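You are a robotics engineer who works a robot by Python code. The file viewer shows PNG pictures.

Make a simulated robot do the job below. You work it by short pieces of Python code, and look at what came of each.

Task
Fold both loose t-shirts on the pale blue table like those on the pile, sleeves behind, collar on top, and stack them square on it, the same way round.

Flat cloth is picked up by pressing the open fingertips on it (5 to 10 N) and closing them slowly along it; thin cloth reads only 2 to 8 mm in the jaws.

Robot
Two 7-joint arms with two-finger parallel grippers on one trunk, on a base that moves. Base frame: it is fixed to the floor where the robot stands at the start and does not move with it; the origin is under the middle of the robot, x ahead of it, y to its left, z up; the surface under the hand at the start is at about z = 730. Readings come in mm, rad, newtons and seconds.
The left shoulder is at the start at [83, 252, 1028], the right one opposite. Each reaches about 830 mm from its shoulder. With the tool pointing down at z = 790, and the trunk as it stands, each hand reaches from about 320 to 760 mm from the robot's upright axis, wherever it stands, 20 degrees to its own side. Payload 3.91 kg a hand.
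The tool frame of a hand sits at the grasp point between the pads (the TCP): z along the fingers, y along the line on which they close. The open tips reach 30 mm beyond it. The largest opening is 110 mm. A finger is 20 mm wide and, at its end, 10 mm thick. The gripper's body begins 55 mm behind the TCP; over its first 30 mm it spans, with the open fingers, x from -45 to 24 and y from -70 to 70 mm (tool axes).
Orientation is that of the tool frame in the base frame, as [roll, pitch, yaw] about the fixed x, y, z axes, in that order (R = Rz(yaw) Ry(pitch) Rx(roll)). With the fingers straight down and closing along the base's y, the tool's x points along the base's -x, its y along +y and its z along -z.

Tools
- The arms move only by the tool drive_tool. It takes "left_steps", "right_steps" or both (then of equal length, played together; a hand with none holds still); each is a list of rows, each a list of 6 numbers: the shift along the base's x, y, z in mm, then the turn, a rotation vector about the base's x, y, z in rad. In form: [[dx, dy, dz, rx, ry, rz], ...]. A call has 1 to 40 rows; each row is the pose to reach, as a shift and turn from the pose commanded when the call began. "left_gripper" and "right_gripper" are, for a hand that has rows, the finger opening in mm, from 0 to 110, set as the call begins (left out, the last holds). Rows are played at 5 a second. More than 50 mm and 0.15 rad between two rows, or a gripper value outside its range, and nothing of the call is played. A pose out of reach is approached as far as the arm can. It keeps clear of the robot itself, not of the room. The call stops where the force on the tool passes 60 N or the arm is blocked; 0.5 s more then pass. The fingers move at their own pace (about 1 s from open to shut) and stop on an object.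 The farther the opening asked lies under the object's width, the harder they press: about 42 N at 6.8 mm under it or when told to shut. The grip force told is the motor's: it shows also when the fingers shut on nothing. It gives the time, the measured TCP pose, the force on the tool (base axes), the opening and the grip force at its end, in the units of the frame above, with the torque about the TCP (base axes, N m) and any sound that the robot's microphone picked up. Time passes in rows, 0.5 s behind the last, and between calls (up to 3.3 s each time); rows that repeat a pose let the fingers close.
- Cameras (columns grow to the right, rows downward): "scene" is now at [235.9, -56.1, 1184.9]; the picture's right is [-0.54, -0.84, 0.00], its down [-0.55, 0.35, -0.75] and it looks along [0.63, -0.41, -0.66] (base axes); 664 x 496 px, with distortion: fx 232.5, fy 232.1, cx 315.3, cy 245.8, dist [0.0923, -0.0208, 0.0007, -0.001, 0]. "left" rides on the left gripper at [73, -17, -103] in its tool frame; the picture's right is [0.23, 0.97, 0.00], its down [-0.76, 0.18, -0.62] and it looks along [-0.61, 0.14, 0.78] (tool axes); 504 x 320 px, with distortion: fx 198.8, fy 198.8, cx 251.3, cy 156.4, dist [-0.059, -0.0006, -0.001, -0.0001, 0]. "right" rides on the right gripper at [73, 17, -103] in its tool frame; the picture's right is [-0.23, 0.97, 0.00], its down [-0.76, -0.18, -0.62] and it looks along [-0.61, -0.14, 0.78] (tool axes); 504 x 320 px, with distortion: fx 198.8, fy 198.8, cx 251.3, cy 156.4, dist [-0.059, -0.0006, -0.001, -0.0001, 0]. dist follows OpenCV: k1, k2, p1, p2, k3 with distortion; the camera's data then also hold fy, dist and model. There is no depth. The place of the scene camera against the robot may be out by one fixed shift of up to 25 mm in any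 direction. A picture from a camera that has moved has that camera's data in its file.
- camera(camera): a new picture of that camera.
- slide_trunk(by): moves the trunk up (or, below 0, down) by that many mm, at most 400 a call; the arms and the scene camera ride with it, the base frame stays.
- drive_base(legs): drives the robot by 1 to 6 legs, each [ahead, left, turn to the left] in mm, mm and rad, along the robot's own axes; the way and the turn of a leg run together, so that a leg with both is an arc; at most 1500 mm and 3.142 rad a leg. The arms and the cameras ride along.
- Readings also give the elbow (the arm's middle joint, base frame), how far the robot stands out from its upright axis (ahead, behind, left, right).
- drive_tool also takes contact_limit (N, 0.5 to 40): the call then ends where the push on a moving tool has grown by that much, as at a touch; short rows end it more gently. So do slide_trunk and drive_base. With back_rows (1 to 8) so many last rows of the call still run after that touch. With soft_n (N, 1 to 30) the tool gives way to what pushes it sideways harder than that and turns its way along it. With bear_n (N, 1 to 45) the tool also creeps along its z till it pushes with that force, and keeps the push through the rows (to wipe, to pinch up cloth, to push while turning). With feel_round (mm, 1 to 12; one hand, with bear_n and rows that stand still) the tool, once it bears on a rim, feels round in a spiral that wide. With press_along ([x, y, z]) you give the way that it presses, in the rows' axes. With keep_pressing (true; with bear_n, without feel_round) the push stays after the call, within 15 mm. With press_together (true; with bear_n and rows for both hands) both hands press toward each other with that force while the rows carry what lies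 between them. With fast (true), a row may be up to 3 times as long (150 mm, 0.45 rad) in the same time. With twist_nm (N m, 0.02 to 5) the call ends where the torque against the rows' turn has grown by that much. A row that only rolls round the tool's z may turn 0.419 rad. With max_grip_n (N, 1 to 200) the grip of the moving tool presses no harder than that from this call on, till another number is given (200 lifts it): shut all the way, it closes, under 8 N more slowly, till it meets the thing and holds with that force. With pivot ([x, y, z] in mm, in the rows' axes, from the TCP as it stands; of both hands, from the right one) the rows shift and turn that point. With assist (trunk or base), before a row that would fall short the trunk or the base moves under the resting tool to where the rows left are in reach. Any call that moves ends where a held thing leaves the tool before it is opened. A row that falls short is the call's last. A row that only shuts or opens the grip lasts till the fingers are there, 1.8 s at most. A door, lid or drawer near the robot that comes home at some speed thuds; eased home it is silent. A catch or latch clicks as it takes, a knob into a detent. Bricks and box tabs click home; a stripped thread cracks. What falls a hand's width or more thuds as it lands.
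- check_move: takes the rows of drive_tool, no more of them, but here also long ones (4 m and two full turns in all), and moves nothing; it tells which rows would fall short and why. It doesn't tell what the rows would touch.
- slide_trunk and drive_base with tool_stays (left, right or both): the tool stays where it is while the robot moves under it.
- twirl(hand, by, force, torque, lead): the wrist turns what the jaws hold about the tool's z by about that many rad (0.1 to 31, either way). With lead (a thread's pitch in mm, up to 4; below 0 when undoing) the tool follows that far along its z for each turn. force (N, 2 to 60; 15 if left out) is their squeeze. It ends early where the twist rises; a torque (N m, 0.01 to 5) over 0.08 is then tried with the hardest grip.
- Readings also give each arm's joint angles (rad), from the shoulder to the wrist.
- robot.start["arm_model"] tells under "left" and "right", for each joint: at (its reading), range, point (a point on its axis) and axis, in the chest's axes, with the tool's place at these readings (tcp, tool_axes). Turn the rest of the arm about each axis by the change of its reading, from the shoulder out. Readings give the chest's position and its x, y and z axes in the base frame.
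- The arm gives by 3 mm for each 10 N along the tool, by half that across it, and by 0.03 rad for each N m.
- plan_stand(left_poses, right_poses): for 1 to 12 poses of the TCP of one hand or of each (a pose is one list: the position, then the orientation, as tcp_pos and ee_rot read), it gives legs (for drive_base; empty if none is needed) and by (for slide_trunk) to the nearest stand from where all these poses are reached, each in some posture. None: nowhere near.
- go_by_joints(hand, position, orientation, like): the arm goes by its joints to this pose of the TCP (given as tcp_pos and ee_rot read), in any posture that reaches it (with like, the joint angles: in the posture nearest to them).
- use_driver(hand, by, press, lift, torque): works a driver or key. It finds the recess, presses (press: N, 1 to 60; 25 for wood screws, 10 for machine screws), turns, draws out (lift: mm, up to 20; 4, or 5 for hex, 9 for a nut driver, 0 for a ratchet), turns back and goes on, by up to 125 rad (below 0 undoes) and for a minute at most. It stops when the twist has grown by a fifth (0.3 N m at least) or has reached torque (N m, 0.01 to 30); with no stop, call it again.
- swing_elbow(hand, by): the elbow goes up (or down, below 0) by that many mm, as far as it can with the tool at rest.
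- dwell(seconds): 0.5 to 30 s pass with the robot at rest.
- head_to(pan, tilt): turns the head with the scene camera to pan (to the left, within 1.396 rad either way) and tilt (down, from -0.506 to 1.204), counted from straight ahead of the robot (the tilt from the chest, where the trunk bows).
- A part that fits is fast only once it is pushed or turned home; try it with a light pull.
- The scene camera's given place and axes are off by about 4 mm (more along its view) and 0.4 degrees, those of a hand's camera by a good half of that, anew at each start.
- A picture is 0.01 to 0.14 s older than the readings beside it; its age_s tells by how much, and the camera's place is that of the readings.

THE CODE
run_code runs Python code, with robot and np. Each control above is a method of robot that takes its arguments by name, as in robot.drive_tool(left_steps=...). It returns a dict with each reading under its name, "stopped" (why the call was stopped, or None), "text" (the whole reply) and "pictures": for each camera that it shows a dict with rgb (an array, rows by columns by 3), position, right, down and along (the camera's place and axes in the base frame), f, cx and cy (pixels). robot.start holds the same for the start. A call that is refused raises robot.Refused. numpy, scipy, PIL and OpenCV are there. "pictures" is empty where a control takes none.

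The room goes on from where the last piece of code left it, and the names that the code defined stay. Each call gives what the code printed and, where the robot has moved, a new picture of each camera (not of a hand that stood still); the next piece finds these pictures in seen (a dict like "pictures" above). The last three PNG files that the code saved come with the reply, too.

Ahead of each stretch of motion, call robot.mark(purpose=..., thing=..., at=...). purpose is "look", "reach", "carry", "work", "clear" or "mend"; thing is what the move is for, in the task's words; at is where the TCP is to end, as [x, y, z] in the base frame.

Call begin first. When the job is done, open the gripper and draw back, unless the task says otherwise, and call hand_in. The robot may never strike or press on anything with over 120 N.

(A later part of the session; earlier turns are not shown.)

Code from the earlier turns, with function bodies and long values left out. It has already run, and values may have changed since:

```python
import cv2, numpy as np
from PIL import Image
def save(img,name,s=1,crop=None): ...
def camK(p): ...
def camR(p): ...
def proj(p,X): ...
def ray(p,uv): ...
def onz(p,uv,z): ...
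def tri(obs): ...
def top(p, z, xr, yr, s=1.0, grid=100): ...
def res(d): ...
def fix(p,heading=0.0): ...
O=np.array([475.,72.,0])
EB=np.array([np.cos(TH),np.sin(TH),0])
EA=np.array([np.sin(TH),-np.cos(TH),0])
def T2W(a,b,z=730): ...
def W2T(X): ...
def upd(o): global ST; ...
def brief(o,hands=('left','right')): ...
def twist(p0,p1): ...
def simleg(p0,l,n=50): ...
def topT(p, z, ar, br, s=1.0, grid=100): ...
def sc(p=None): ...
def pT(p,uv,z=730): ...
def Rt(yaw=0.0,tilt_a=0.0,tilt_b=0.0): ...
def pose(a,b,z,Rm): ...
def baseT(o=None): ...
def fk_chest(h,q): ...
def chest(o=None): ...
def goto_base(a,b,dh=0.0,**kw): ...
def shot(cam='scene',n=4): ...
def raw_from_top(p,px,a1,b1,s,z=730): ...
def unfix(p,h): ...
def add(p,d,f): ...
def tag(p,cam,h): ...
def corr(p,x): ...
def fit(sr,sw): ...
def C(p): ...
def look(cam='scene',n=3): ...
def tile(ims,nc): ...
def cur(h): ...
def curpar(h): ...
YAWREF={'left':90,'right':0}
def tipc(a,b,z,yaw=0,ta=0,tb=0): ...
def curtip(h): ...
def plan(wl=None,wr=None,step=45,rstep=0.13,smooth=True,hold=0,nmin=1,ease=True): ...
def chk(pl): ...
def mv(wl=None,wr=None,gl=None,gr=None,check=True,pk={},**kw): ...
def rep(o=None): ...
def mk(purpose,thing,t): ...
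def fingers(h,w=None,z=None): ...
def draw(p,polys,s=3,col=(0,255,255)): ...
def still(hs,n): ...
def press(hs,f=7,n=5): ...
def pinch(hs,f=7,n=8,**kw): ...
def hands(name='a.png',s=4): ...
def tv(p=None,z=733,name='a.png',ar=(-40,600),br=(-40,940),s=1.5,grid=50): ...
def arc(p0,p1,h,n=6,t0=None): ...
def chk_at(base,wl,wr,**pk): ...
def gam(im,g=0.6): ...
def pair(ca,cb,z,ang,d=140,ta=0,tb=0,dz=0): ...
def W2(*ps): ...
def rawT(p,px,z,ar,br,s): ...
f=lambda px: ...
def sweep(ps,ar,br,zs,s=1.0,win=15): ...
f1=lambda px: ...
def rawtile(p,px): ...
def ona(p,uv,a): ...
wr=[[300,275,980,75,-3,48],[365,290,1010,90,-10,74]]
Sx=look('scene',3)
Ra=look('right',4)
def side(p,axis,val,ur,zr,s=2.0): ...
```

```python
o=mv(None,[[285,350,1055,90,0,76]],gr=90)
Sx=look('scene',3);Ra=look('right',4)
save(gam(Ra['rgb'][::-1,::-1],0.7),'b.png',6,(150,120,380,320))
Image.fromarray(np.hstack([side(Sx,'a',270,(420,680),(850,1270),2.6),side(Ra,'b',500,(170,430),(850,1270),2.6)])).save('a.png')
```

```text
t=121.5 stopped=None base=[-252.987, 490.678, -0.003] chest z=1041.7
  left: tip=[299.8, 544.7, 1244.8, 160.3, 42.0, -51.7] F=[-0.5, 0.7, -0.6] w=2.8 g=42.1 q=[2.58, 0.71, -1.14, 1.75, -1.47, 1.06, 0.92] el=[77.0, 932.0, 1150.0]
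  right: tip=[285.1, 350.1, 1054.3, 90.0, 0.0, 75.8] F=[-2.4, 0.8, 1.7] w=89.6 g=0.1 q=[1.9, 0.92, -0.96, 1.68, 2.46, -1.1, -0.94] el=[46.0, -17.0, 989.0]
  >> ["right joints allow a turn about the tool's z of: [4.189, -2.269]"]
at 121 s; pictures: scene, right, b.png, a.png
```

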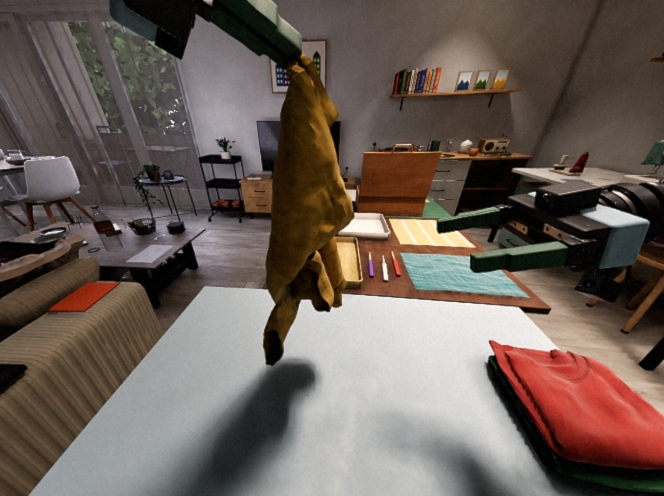

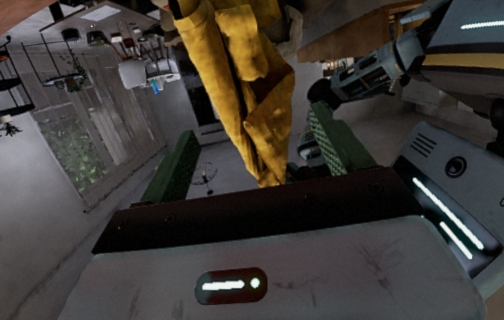

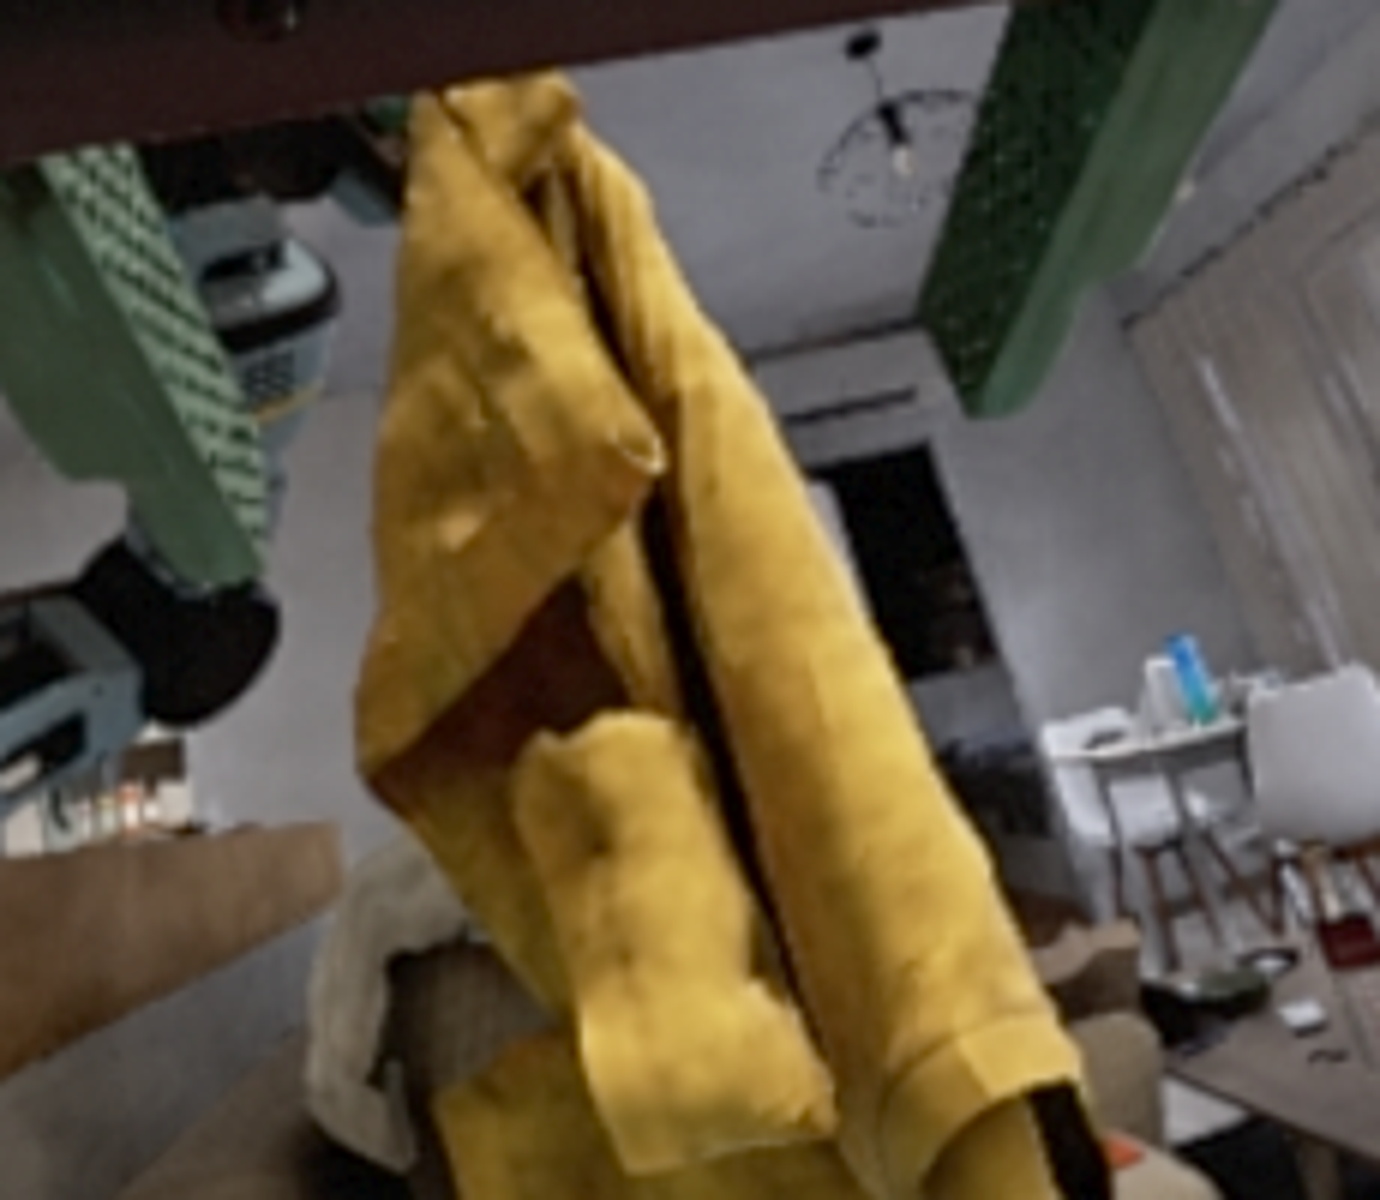

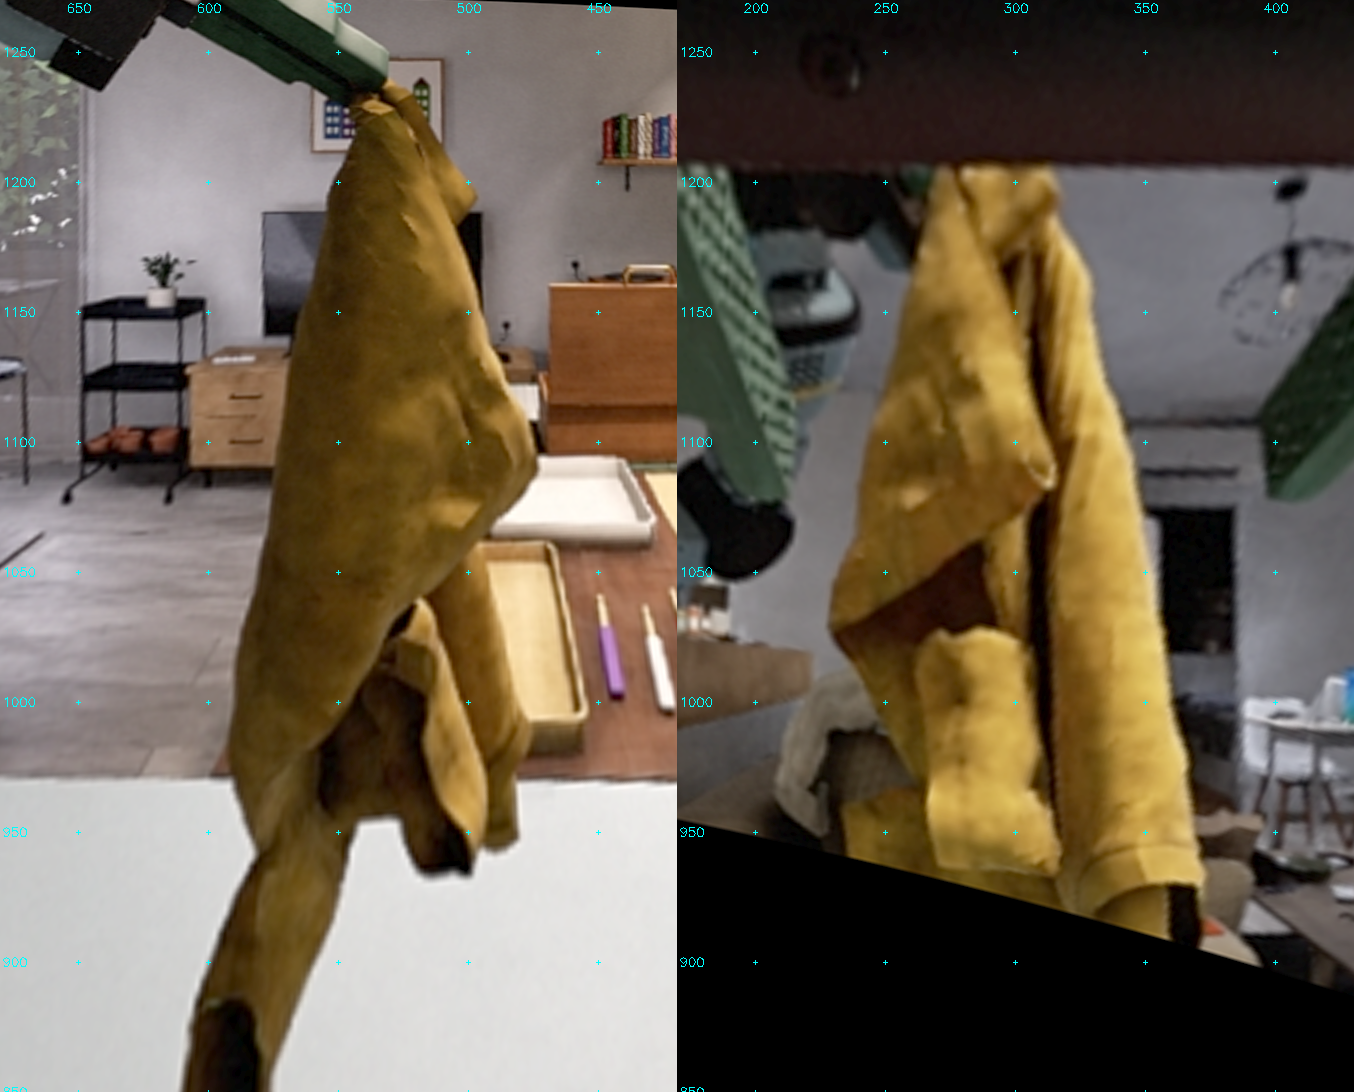

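```python
YAWREF['left']=130
for wl in ([[295,545,1200,125,8,-58],[290,545,1150,92,-26,-48]],[[290,545,1200,130,12,-58],[280,545,1150,103,-17,-52]]):
    wr=[[280,345,1020,90,-8,74],[275,360,975,90,-15,72]]
    pl=plan(wl,wr,step=30,rstep=0.09); t=chk(pl); print(len(pl['left_steps']),t)
    if 'every row' in t: break
mk('work','yellow t-shirt, turn its second hem corner to the right hand',wl[-1])
o=mv(wl,wr,gr=70,pk=dict(step=30,rstep=0.09))
Sx=look('scene',1)
```

```text
14 every row is in reach
t=124.7 stopped=None base=[-252.855, 490.627, -0.003] chest z=1040.2
  left: tip=[289.9, 544.9, 1149.9, 91.9, -26.2, -48.2] F=[-0.4, 0.7, -0.7] w=2.8 g=41.7 q=[2.34, 0.33, -0.96, 0.94, -0.83, 1.86, -0.46] el=[149.0, 819.0, 1102.0]
  right: tip=[275.2, 360.0, 975.2, 90.3, -15.2, 72.0] F=[-1.8, 0.7, 2.0] w=70.4 g=0.1 q=[1.82, 0.84, -1.03, 1.57, 2.5, -1.26, -0.97] el=[60.0, 2.0, 962.0]
  >> ["left joints allow a turn about the tool's z of: [2.618, -4.014]", "right joints allow a turn about the tool's z of: [4.189, -2.269]"]
at 125 s; pictures: scene, right, left
```

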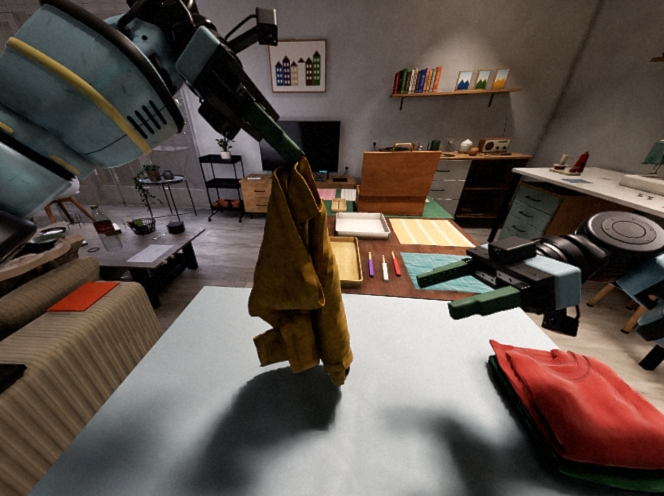

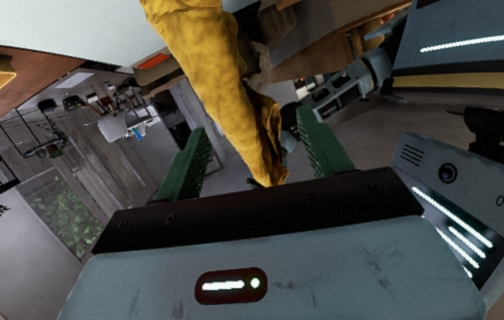

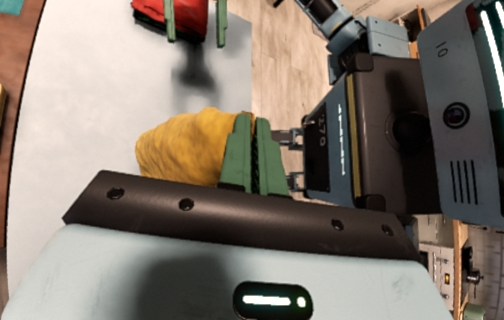

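```python
Sx=look('scene',4);Ra=look('right',4)
save(gam(Ra['rgb'][::-1,::-1],0.7),'b.png',6,(150,120,380,320))
Image.fromarray(np.hstack([side(Sx,'a',240,(400,660),(790,1190),2.6),side(Ra,'b',510,(140,400),(790,1190),2.6)])).save('a.png')
```

```text
at 126 s; pictures: b.png, a.png
```

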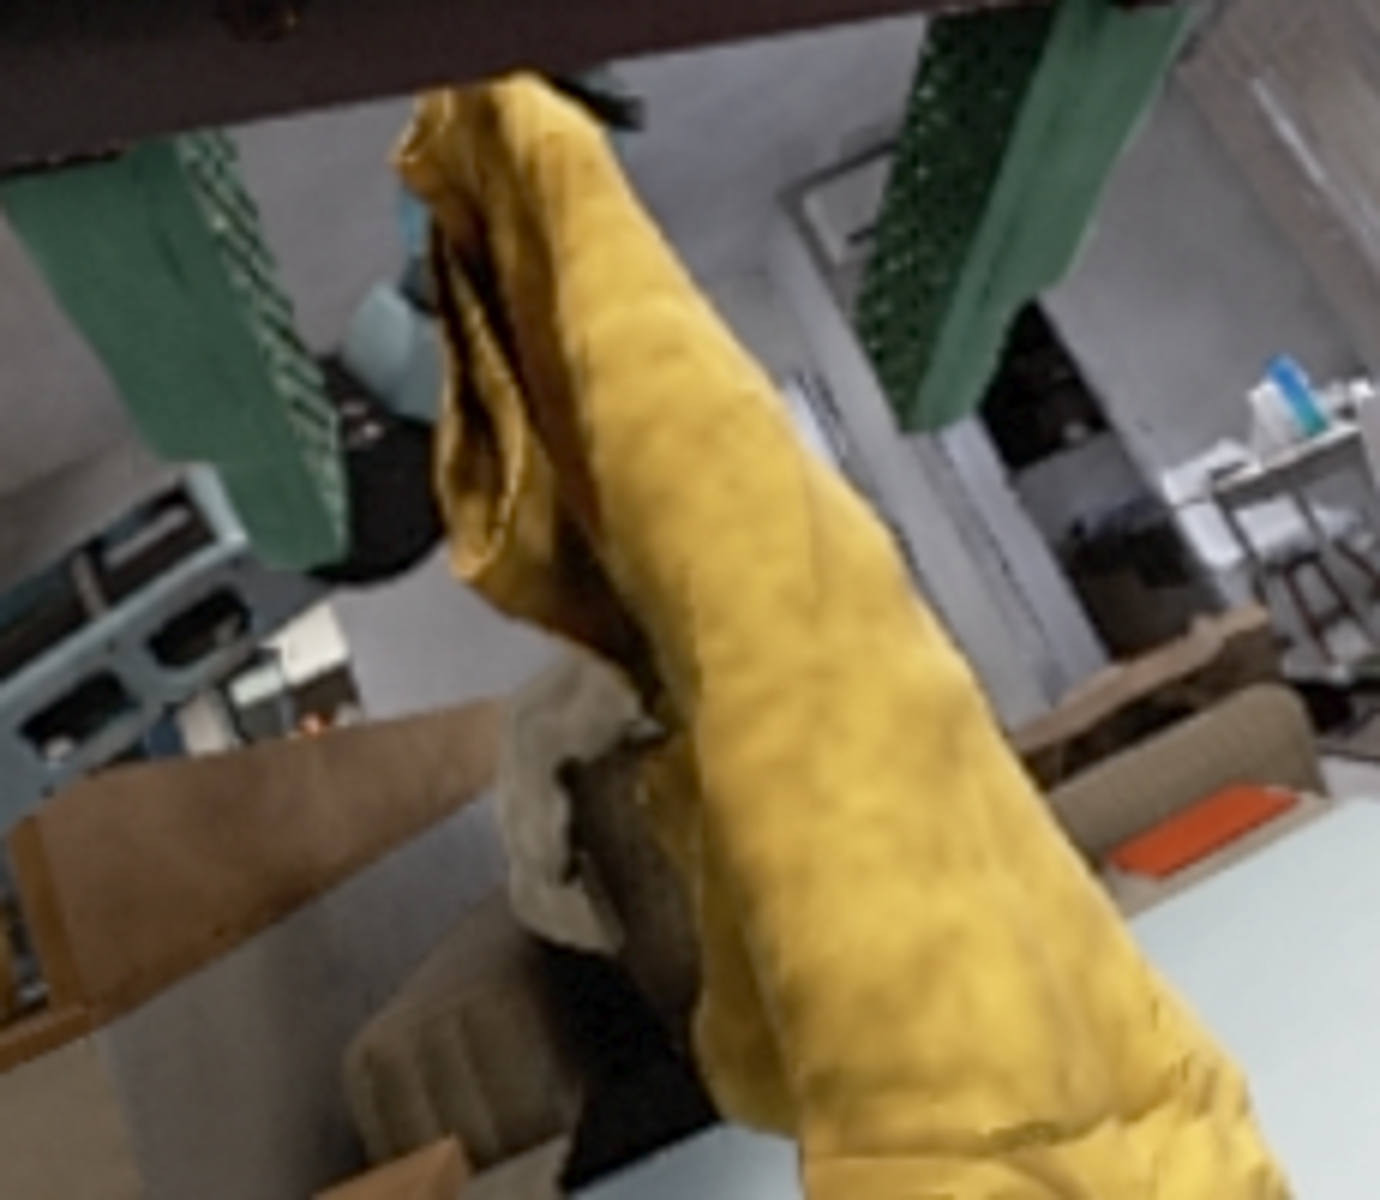

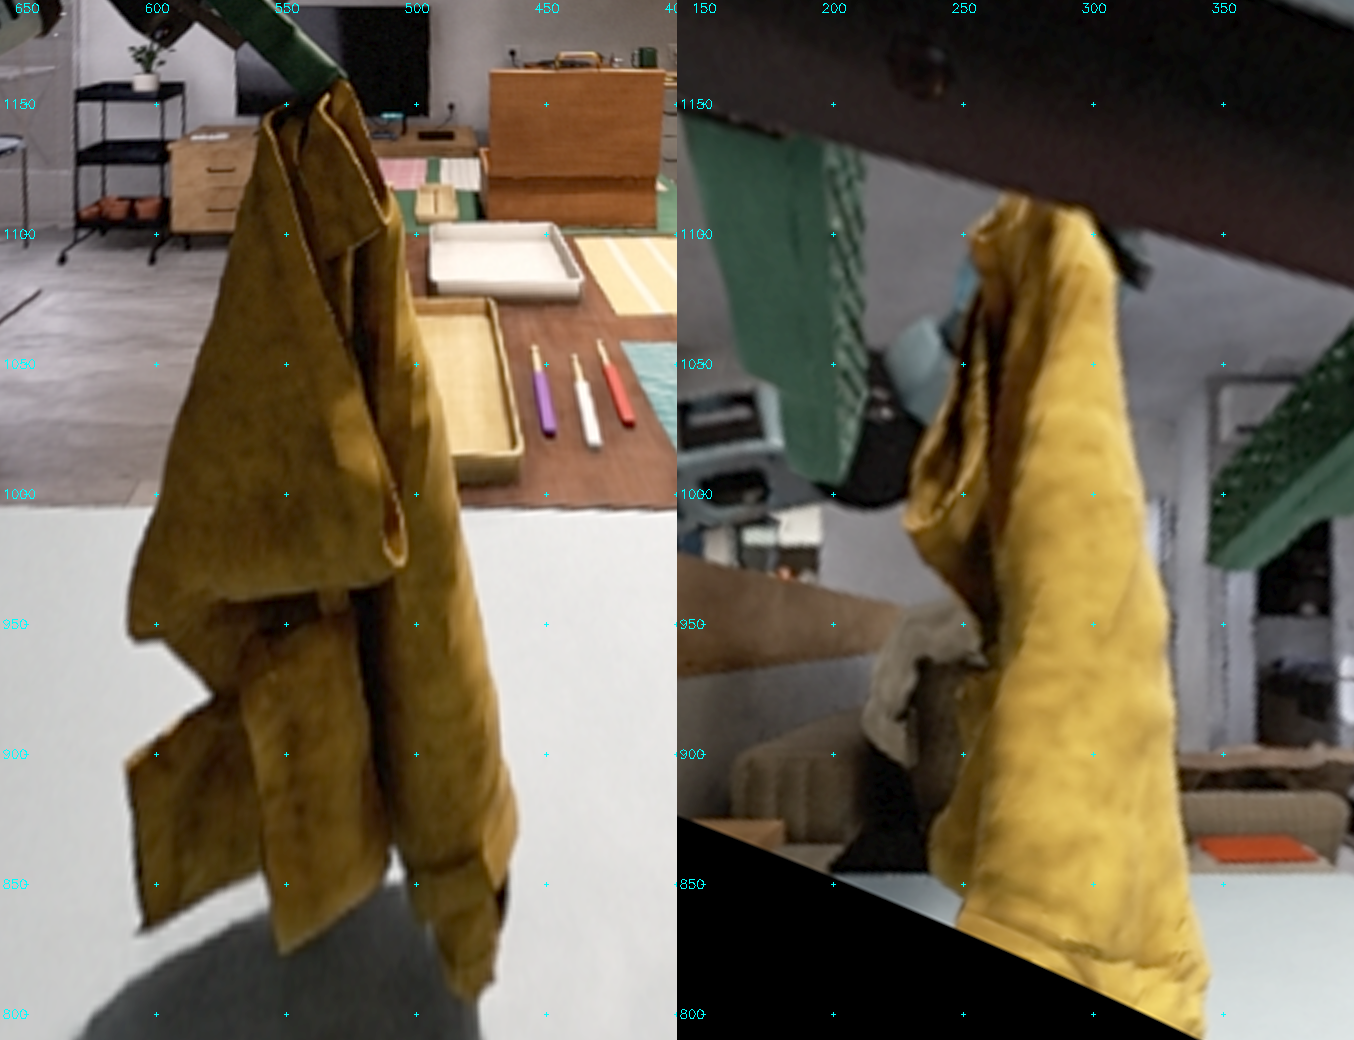

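```python
def rawside(p,px,axis,val,ur,zr,s):
    z=zr[1]-px[1]/s
    return proj(p,T2W(val,ur[1]-px[0]/s,z) if axis=='a' else T2W(ur[0]+px[0]/s,val,z))[0]
X,e=tri([(Sx,rawside(Sx,(399,567),'a',240,(400,660),(790,1190),2.6)),(Ra,rawside(Ra,(916-676,528),'b',510,(140,400),(790,1190),2.6))]); print(W2T(X).round(),e)
mk('reach','yellow t-shirt, second hem corner',[234,528,994,90,-5,78])
o=mv(None,[[240,440,1000,90,-8,76],[236,482,1003,90,-5,78]],gr=42,pk=dict(step=30))
Sx=look('scene',3);Ra=look('right',3)
save(gam(Ra['rgb'][::-1,::-1],0.7),'b.png',6,(150,120,380,320))
save(gam(Sx['rgb'],0.7),'a.png',6,(240,220,420,350))
```

```text
[231. 506. 984.] [2.8817024839480188, 2.881702483947904]
t=127.4 stopped=None base=[-252.946, 490.587, -0.003] chest z=1040.7
  left: tip=[289.7, 544.8, 1150.4, 92.0, -26.2, -48.2] F=[-0.1, 0.5, -0.5] w=2.8 g=42.2 q=[2.34, 0.33, -0.96, 0.94, -0.84, 1.86, -0.46] el=[149.0, 819.0, 1103.0]
  right: tip=[235.8, 481.9, 1003.2, 90.2, -5.2, 77.9] F=[-2.3, 0.5, 1.8] w=42.4 g=0.1 q=[1.84, 0.75, -1.09, 1.9, 2.29, -0.77, -0.77] el=[81.0, 25.0, 959.0]
  >> ["right joints allow a turn about the tool's z of: [4.189, -2.443]"]
at 127 s; pictures: scene, right, b.png, a.png
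```

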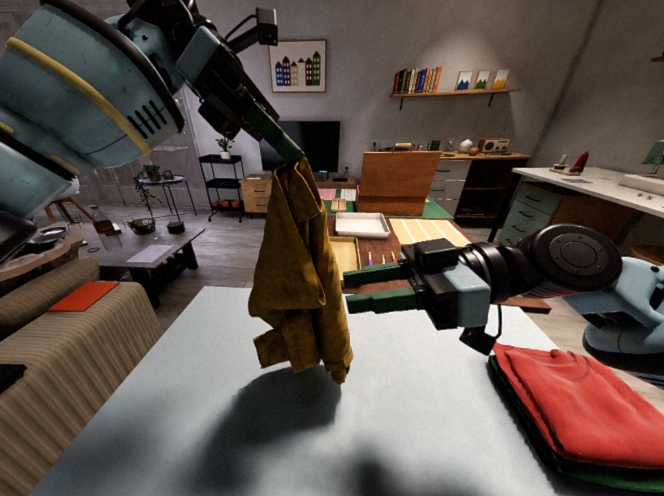

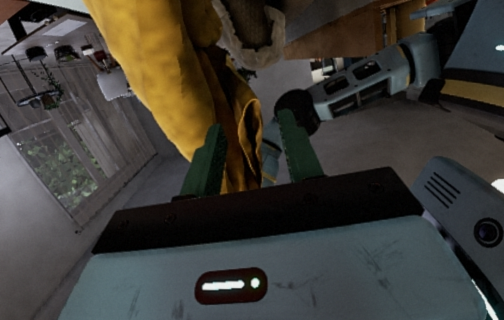

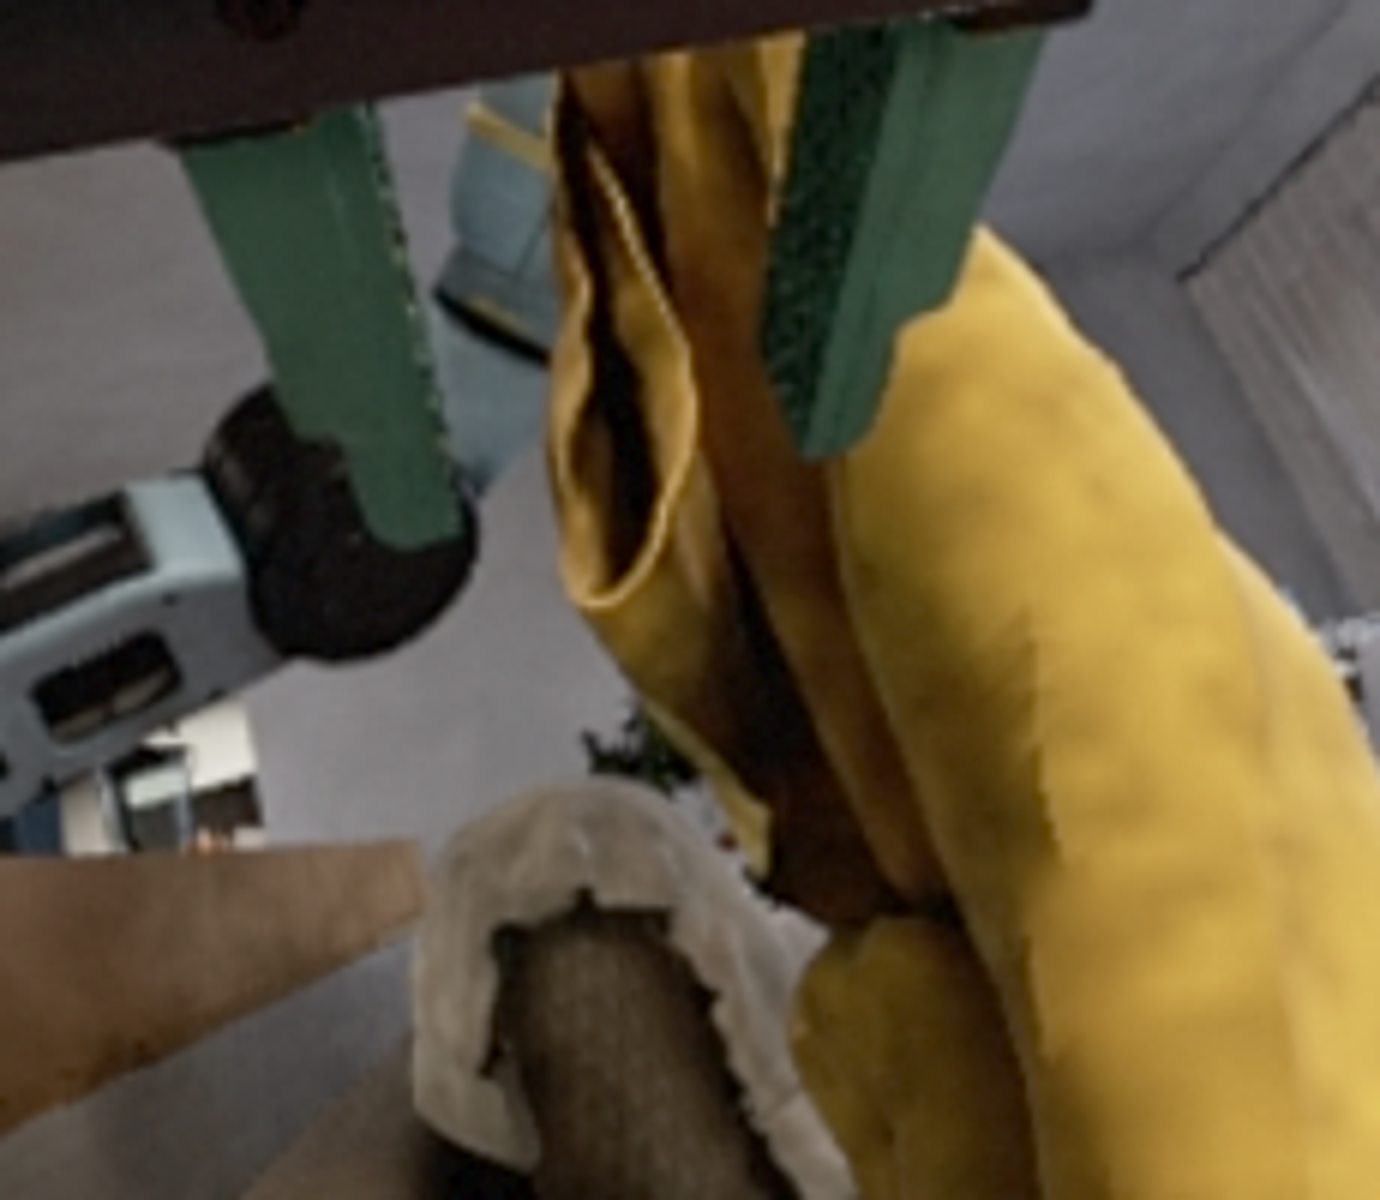

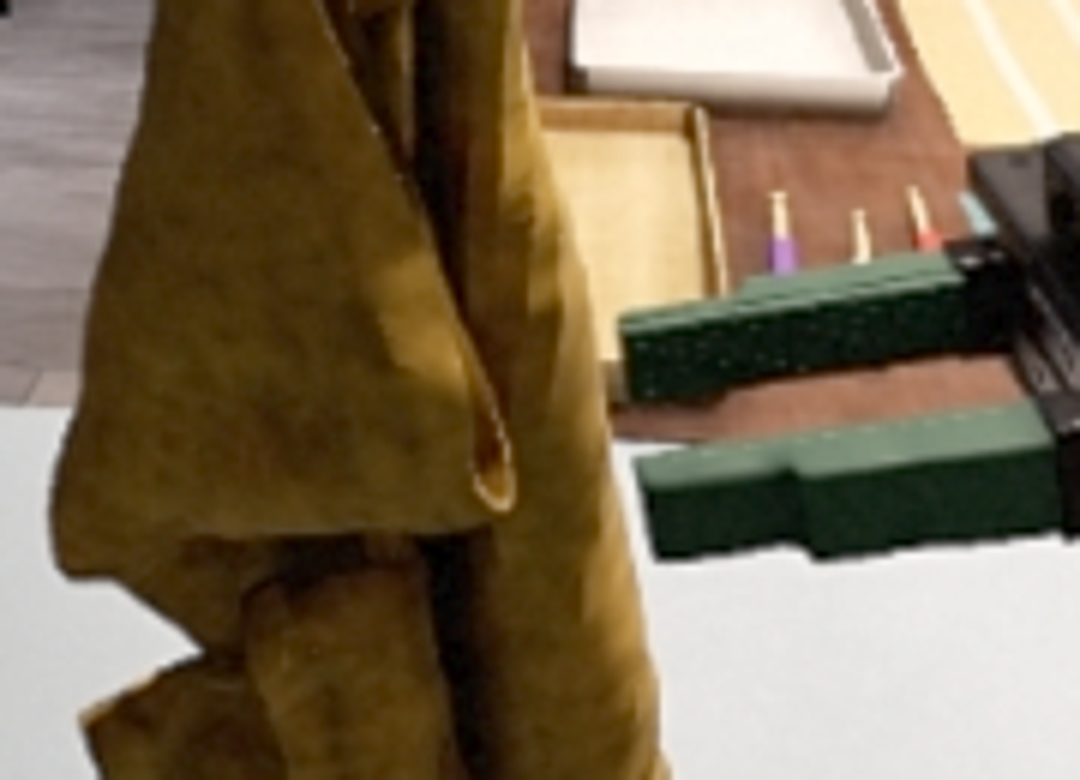

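```python
def shotf(cam,n=12):
    ps=[robot.camera(camera=cam)['pictures'][cam] for _ in range(n)]
    return np.mean([q['rgb'].astype(float) for q in ps],0)
def enh(im,crop,s,sig=4,k=5,flip=False):
    g=im[...,0]*0.5+im[...,1]*0.5
    if flip: g=g[::-1,::-1]
    x0,y0,x1,y1=crop; g=np.log(g[y0:y1,x0:x1]+6).astype(np.float32)
    h=g-cv2.GaussianBlur(g,(0,0),sig)
    v=np.clip(128+h*128*k,0,255).astype(np.uint8)
    return cv2.resize(v,None,fx=s,fy=s,interpolation=cv2.INTER_CUBIC)
Fs=shotf('scene',16);Fr=shotf('right',16)
Image.fromarray(enh(Fs,(240,150,365,390),5,2.5,6)).save('a.png')
Image.fromarray(enh(Fr,(200,140,400,320),6,2.5,6,True)).save('b.png')
```

```text
at 127 s; pictures: a.png, b.png
```

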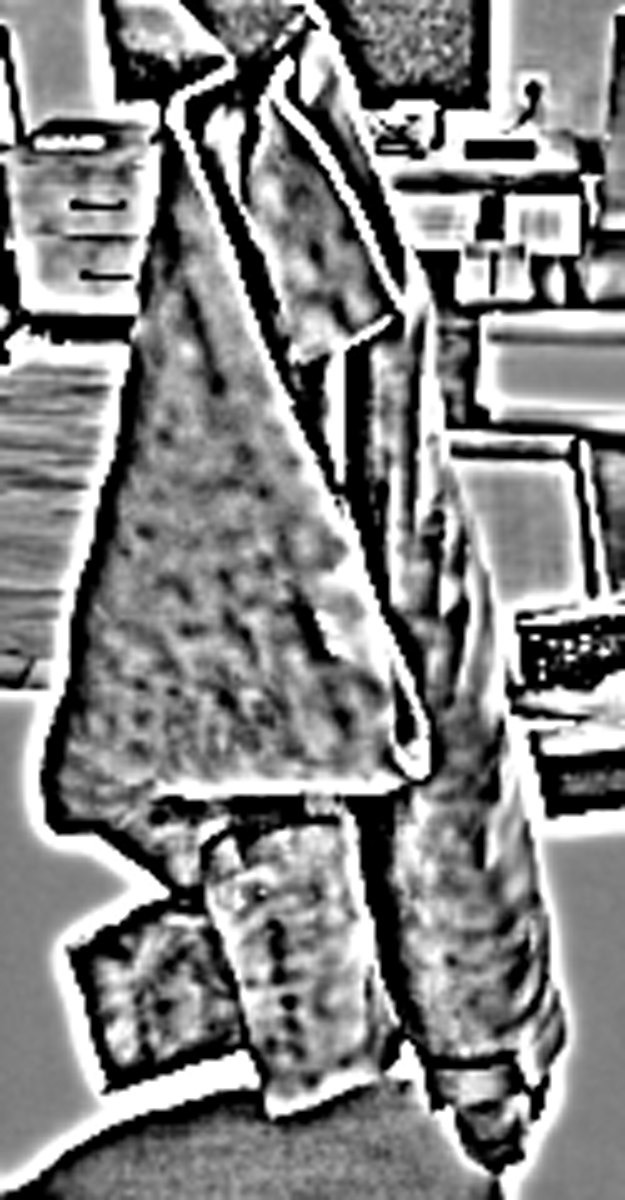

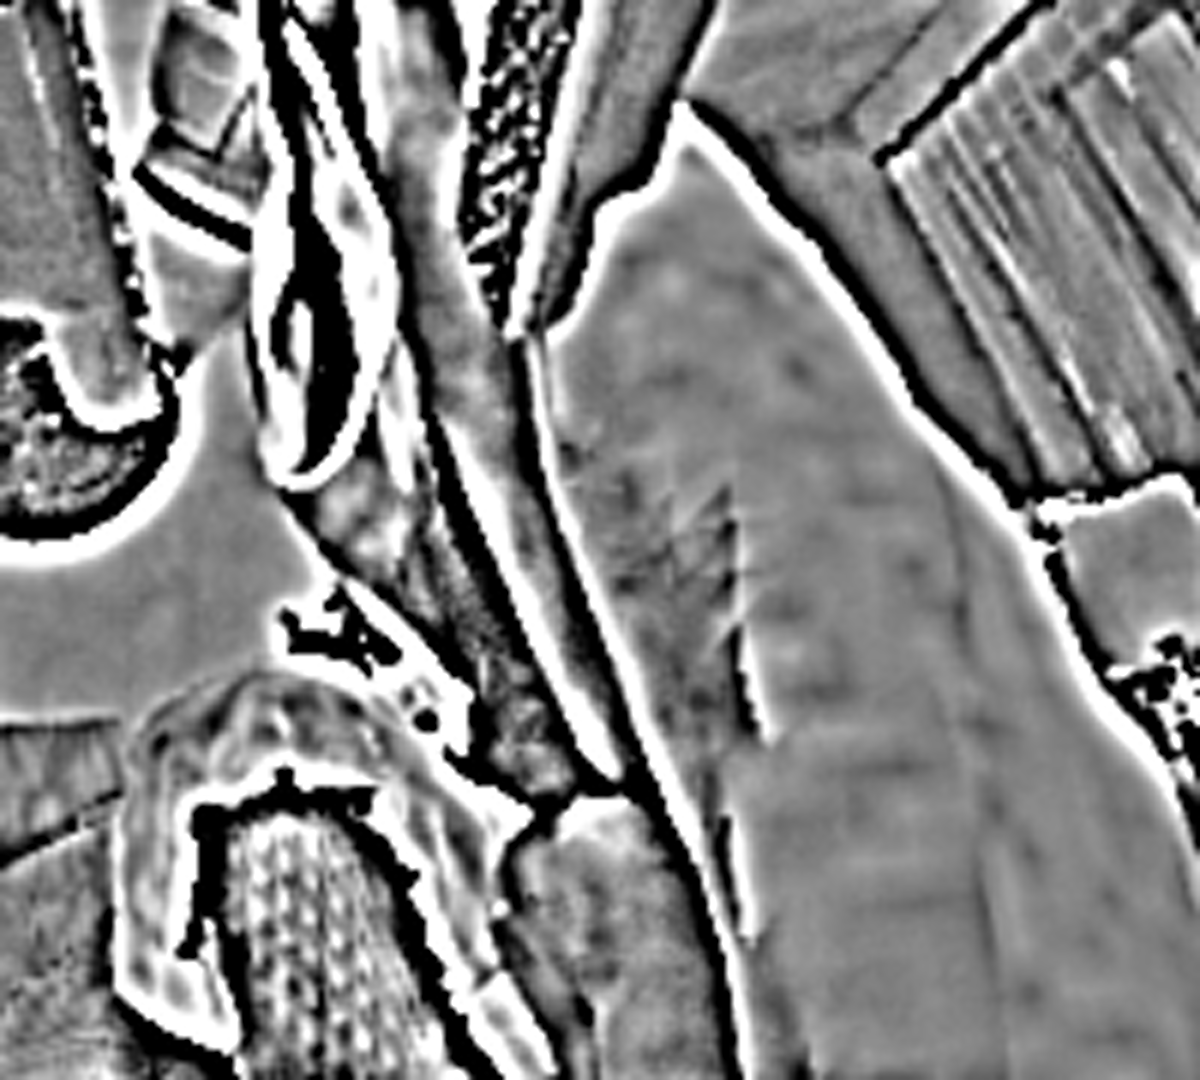

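```python
o=mv(None,[[237,529,991,90,-5,78]],pk=dict(step=18))
o=upd(robot.drive_tool(right_steps=[[0,0,0,0,0,0]]*5,right_gripper=0,max_grip_n=35)); rep(o)
Sx=look('scene',3);Ra=look('right',3)
save(gam(Ra['rgb'][::-1,::-1],0.7),'b.png',5,(150,120,380,320))
save(gam(Sx['rgb'],0.7),'a.png',6,(240,220,420,350))
```

```text
t=128.6 stopped=None base=[-252.855, 490.627, -0.003] chest z=1040.3
  left: tip=[289.7, 544.9, 1150.4, 92.0, -26.2, -48.2] F=[0.0, 0.5, -0.9] w=2.8 g=41.8 q=[2.34, 0.33, -0.96, 0.94, -0.84, 1.86, -0.46] el=[149.0, 819.0, 1103.0]
  right: tip=[237.4, 529.3, 991.5, 89.7, -4.6, 77.9] F=[-2.2, 0.4, 2.1] w=42.4 g=0.1 q=[1.87, 0.64, -1.17, 1.87, 2.21, -0.68, -0.72] el=[102.0, 55.0, 959.0]
  >> ["right joints allow a turn about the tool's z of: [4.189, -2.443]"]
t=130.8 stopped=None base=[-252.855, 490.627, -0.003] chest z=1040.3
  left: tip=[289.9, 545.1, 1150.3, 92.0, -26.2, -48.2] F=[0.0, 0.5, -1.0] w=2.8 g=41.8 q=[2.34, 0.33, -0.96, 0.94, -0.84, 1.86, -0.46] el=[149.0, 819.0, 1103.0]
  right: tip=[237.4, 529.2, 991.5, 89.8, -4.7, 77.9] F=[-1.9, 0.5, 1.8] w=2.4 g=41.5 q=[1.87, 0.64, -1.17, 1.87, 2.21, -0.68, -0.72] el=[103.0, 54.0, 959.0]
  >> ['left_mean force: [-0.13, 0.59, -0.88]', 'right_mean force: [-2.02, 0.42, 1.84]', "right joints allow a turn about the tool's z of: [4.189, -2.443]"]
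at 131 s; pictures: scene, right, b.png, a.png
```

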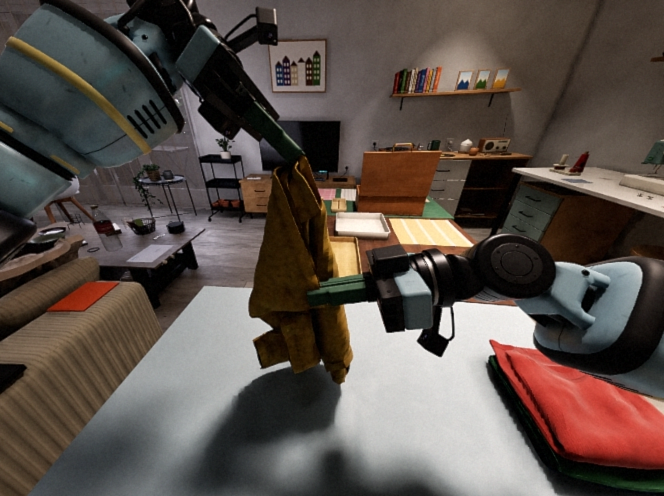

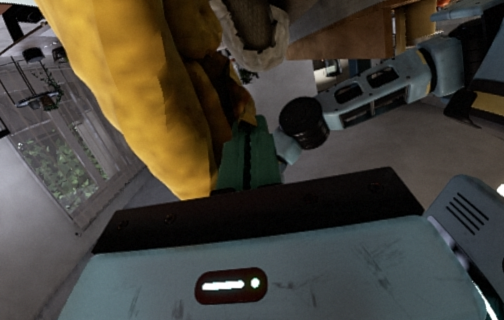

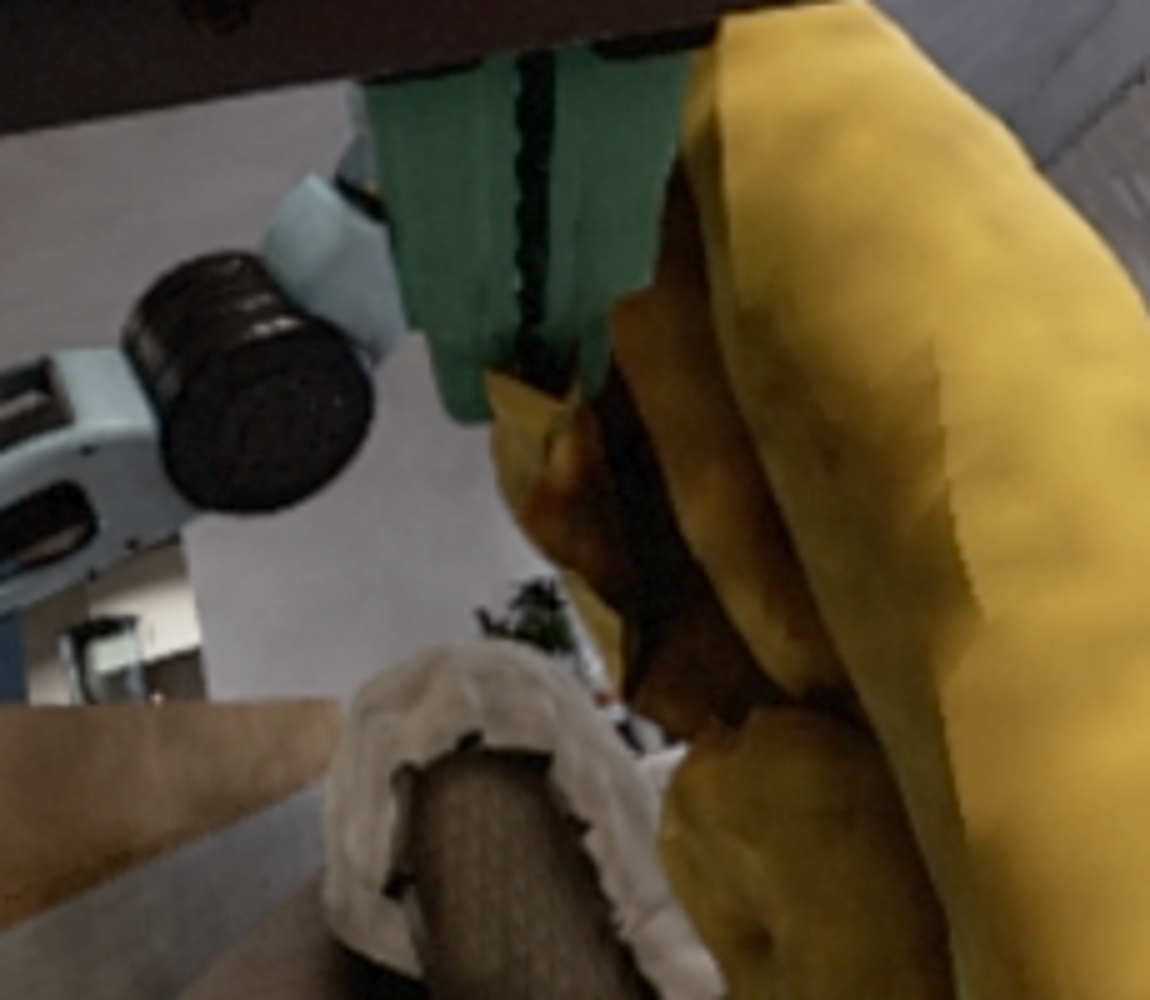

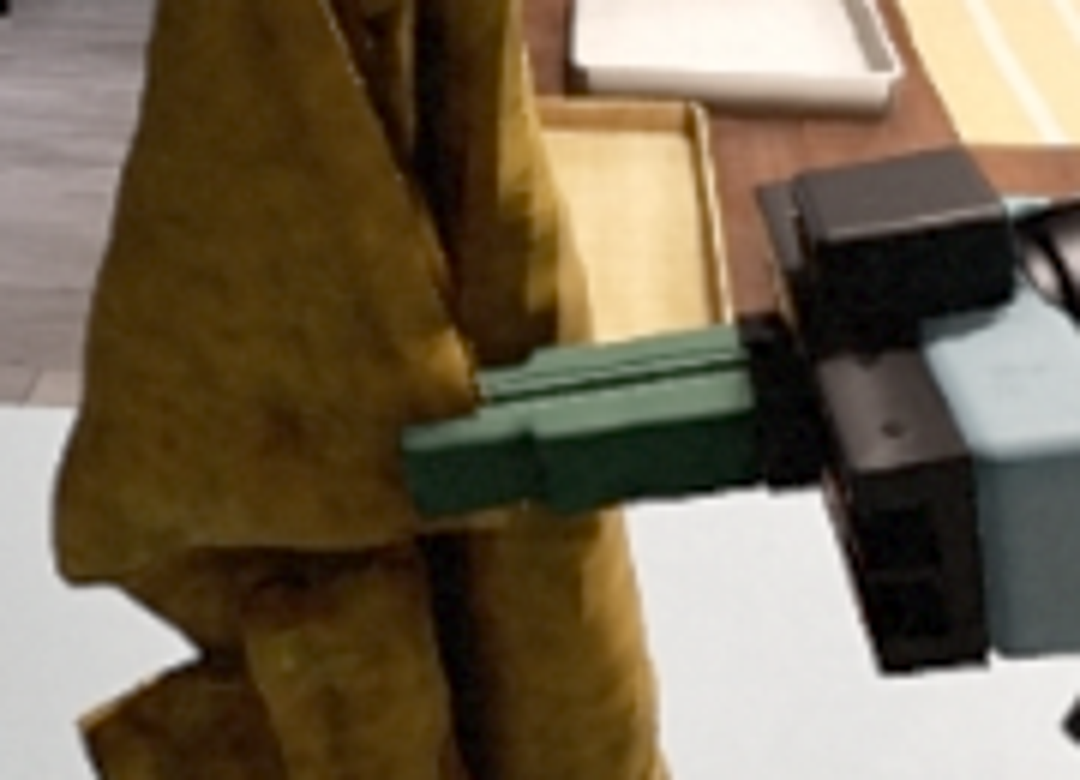

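```python
wl=[[290,575,1150,92,-20,-52],[288,598,1140,91,-12,-58],[286,595,1115,90,-5,-62],[285,575,1100,90,0,-66]]
wr=[[255,465,1040,90,0,74],[270,437,1130,90,8,68],[280,450,1192,90,14,62],[285,478,1232,90,18,58]]
print([round(np.linalg.norm(np.array(a[:3])-b[:3])) for a,b in zip(wl,wr)])
mk('work','yellow t-shirt, hang it from the true hem corner',wr[-1])
o=mv(wl,wr,pk=dict(step=30))
Sx=look('scene',1)
```

```text
[159, 162, 164, 164]
t=133.3 stopped=None base=[-252.895, 490.719, -0.003] chest z=1040.9
  left: tip=[284.3, 575.3, 1103.4, 89.5, -0.0, -67.1] F=[-3.4, 2.0, 6.2] w=2.6 g=41.8 q=[2.0, 0.73, -0.82, 1.64, -0.96, 1.25, -0.61] el=[97.0, 942.0, 1007.0]
  right: tip=[284.4, 479.6, 1228.1, 90.0, 17.6, 57.5] F=[1.9, -0.8, -6.0] w=2.4 g=41.7 q=[2.57, 0.55, -1.18, 1.51, 2.07, -1.12, -0.42] el=[99.0, 83.0, 1157.0]
  >> ["left joints allow a turn about the tool's z of: [2.443, -4.363]", "right joints allow a turn about the tool's z of: [3.665, -2.618]"]
at 133 s; pictures: scene, right, left
```

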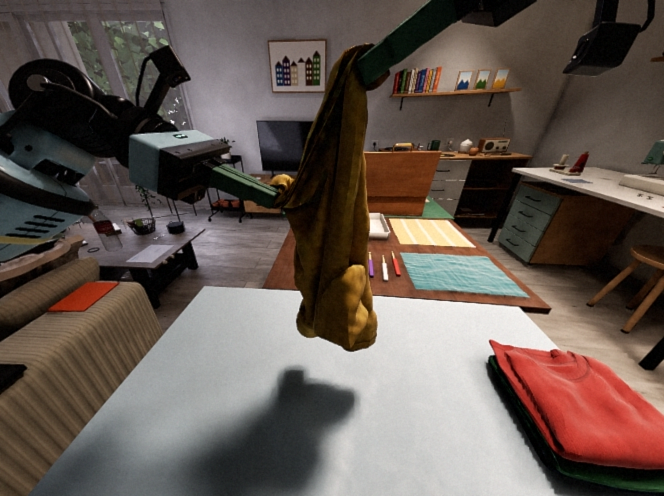

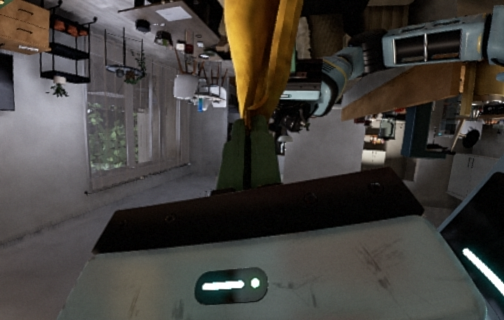

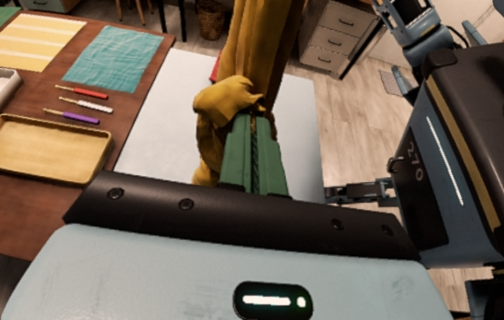

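```python
mk('clear','yellow t-shirt, let the hem fall open',[280,670,1020,90,0,-70])
o=mv([[285,580,1104,90,0,-67],[284,630,1095,90,0,-68],[280,670,1020,90,0,-70]],None,gl=60,pk=dict(step=30))
```

```text
t=135.1 stopped=None base=[-252.855, 490.627, -0.003] chest z=1040.9
  left: tip=[280.5, 669.8, 1016.7, 90.2, -0.0, -68.8] F=[-0.2, 0.6, -0.5] w=60.2 g=0.1 q=[1.71, 0.95, -0.71, 1.68, -0.85, 1.3, -0.88] el=[33.0, 996.0, 958.0]
  right: tip=[284.6, 477.6, 1231.3, 90.0, 17.9, 58.2] F=[-1.1, 0.4, 0.1] w=2.4 g=42.3 q=[2.57, 0.55, -1.18, 1.51, 2.07, -1.11, -0.42] el=[99.0, 81.0, 1156.0]
  >> ["left joints allow a turn about the tool's z of: [2.269, -4.189]"]
at 135 s; pictures: scene, left
```

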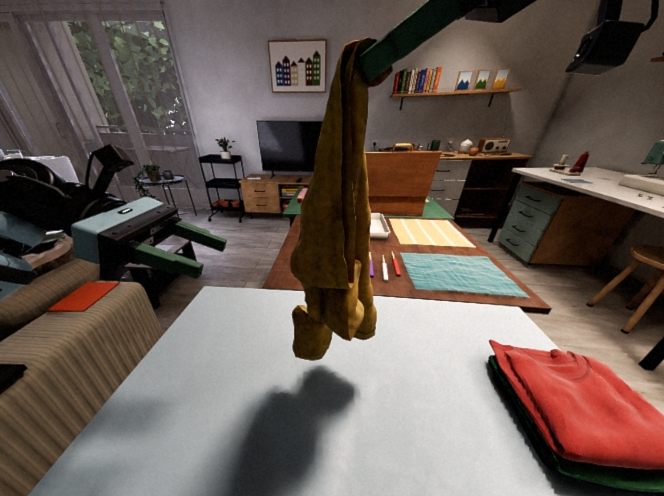

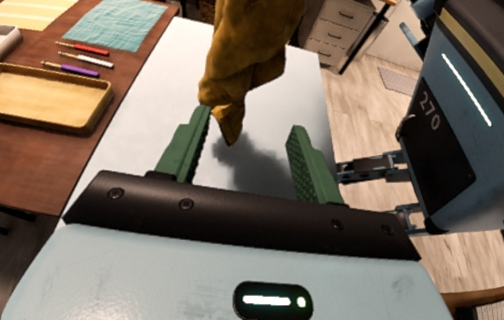

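```python
Sx=look('scene',5);La=look('left',4)
Image.fromarray(np.hstack([side(Sx,'a',285,(370,630),(735,1260),2.2),side(La,'b',490,(150,420),(735,1260),2.2)])).save('a.png')
save(gam(Sx['rgb'],0.65),'b.png',6,(290,150,430,370))
save(gam(La['rgb'],0.7),'c.png',6,(140,0,370,200))
```

```text
at 138 s; pictures: a.png, b.png, c.png
```

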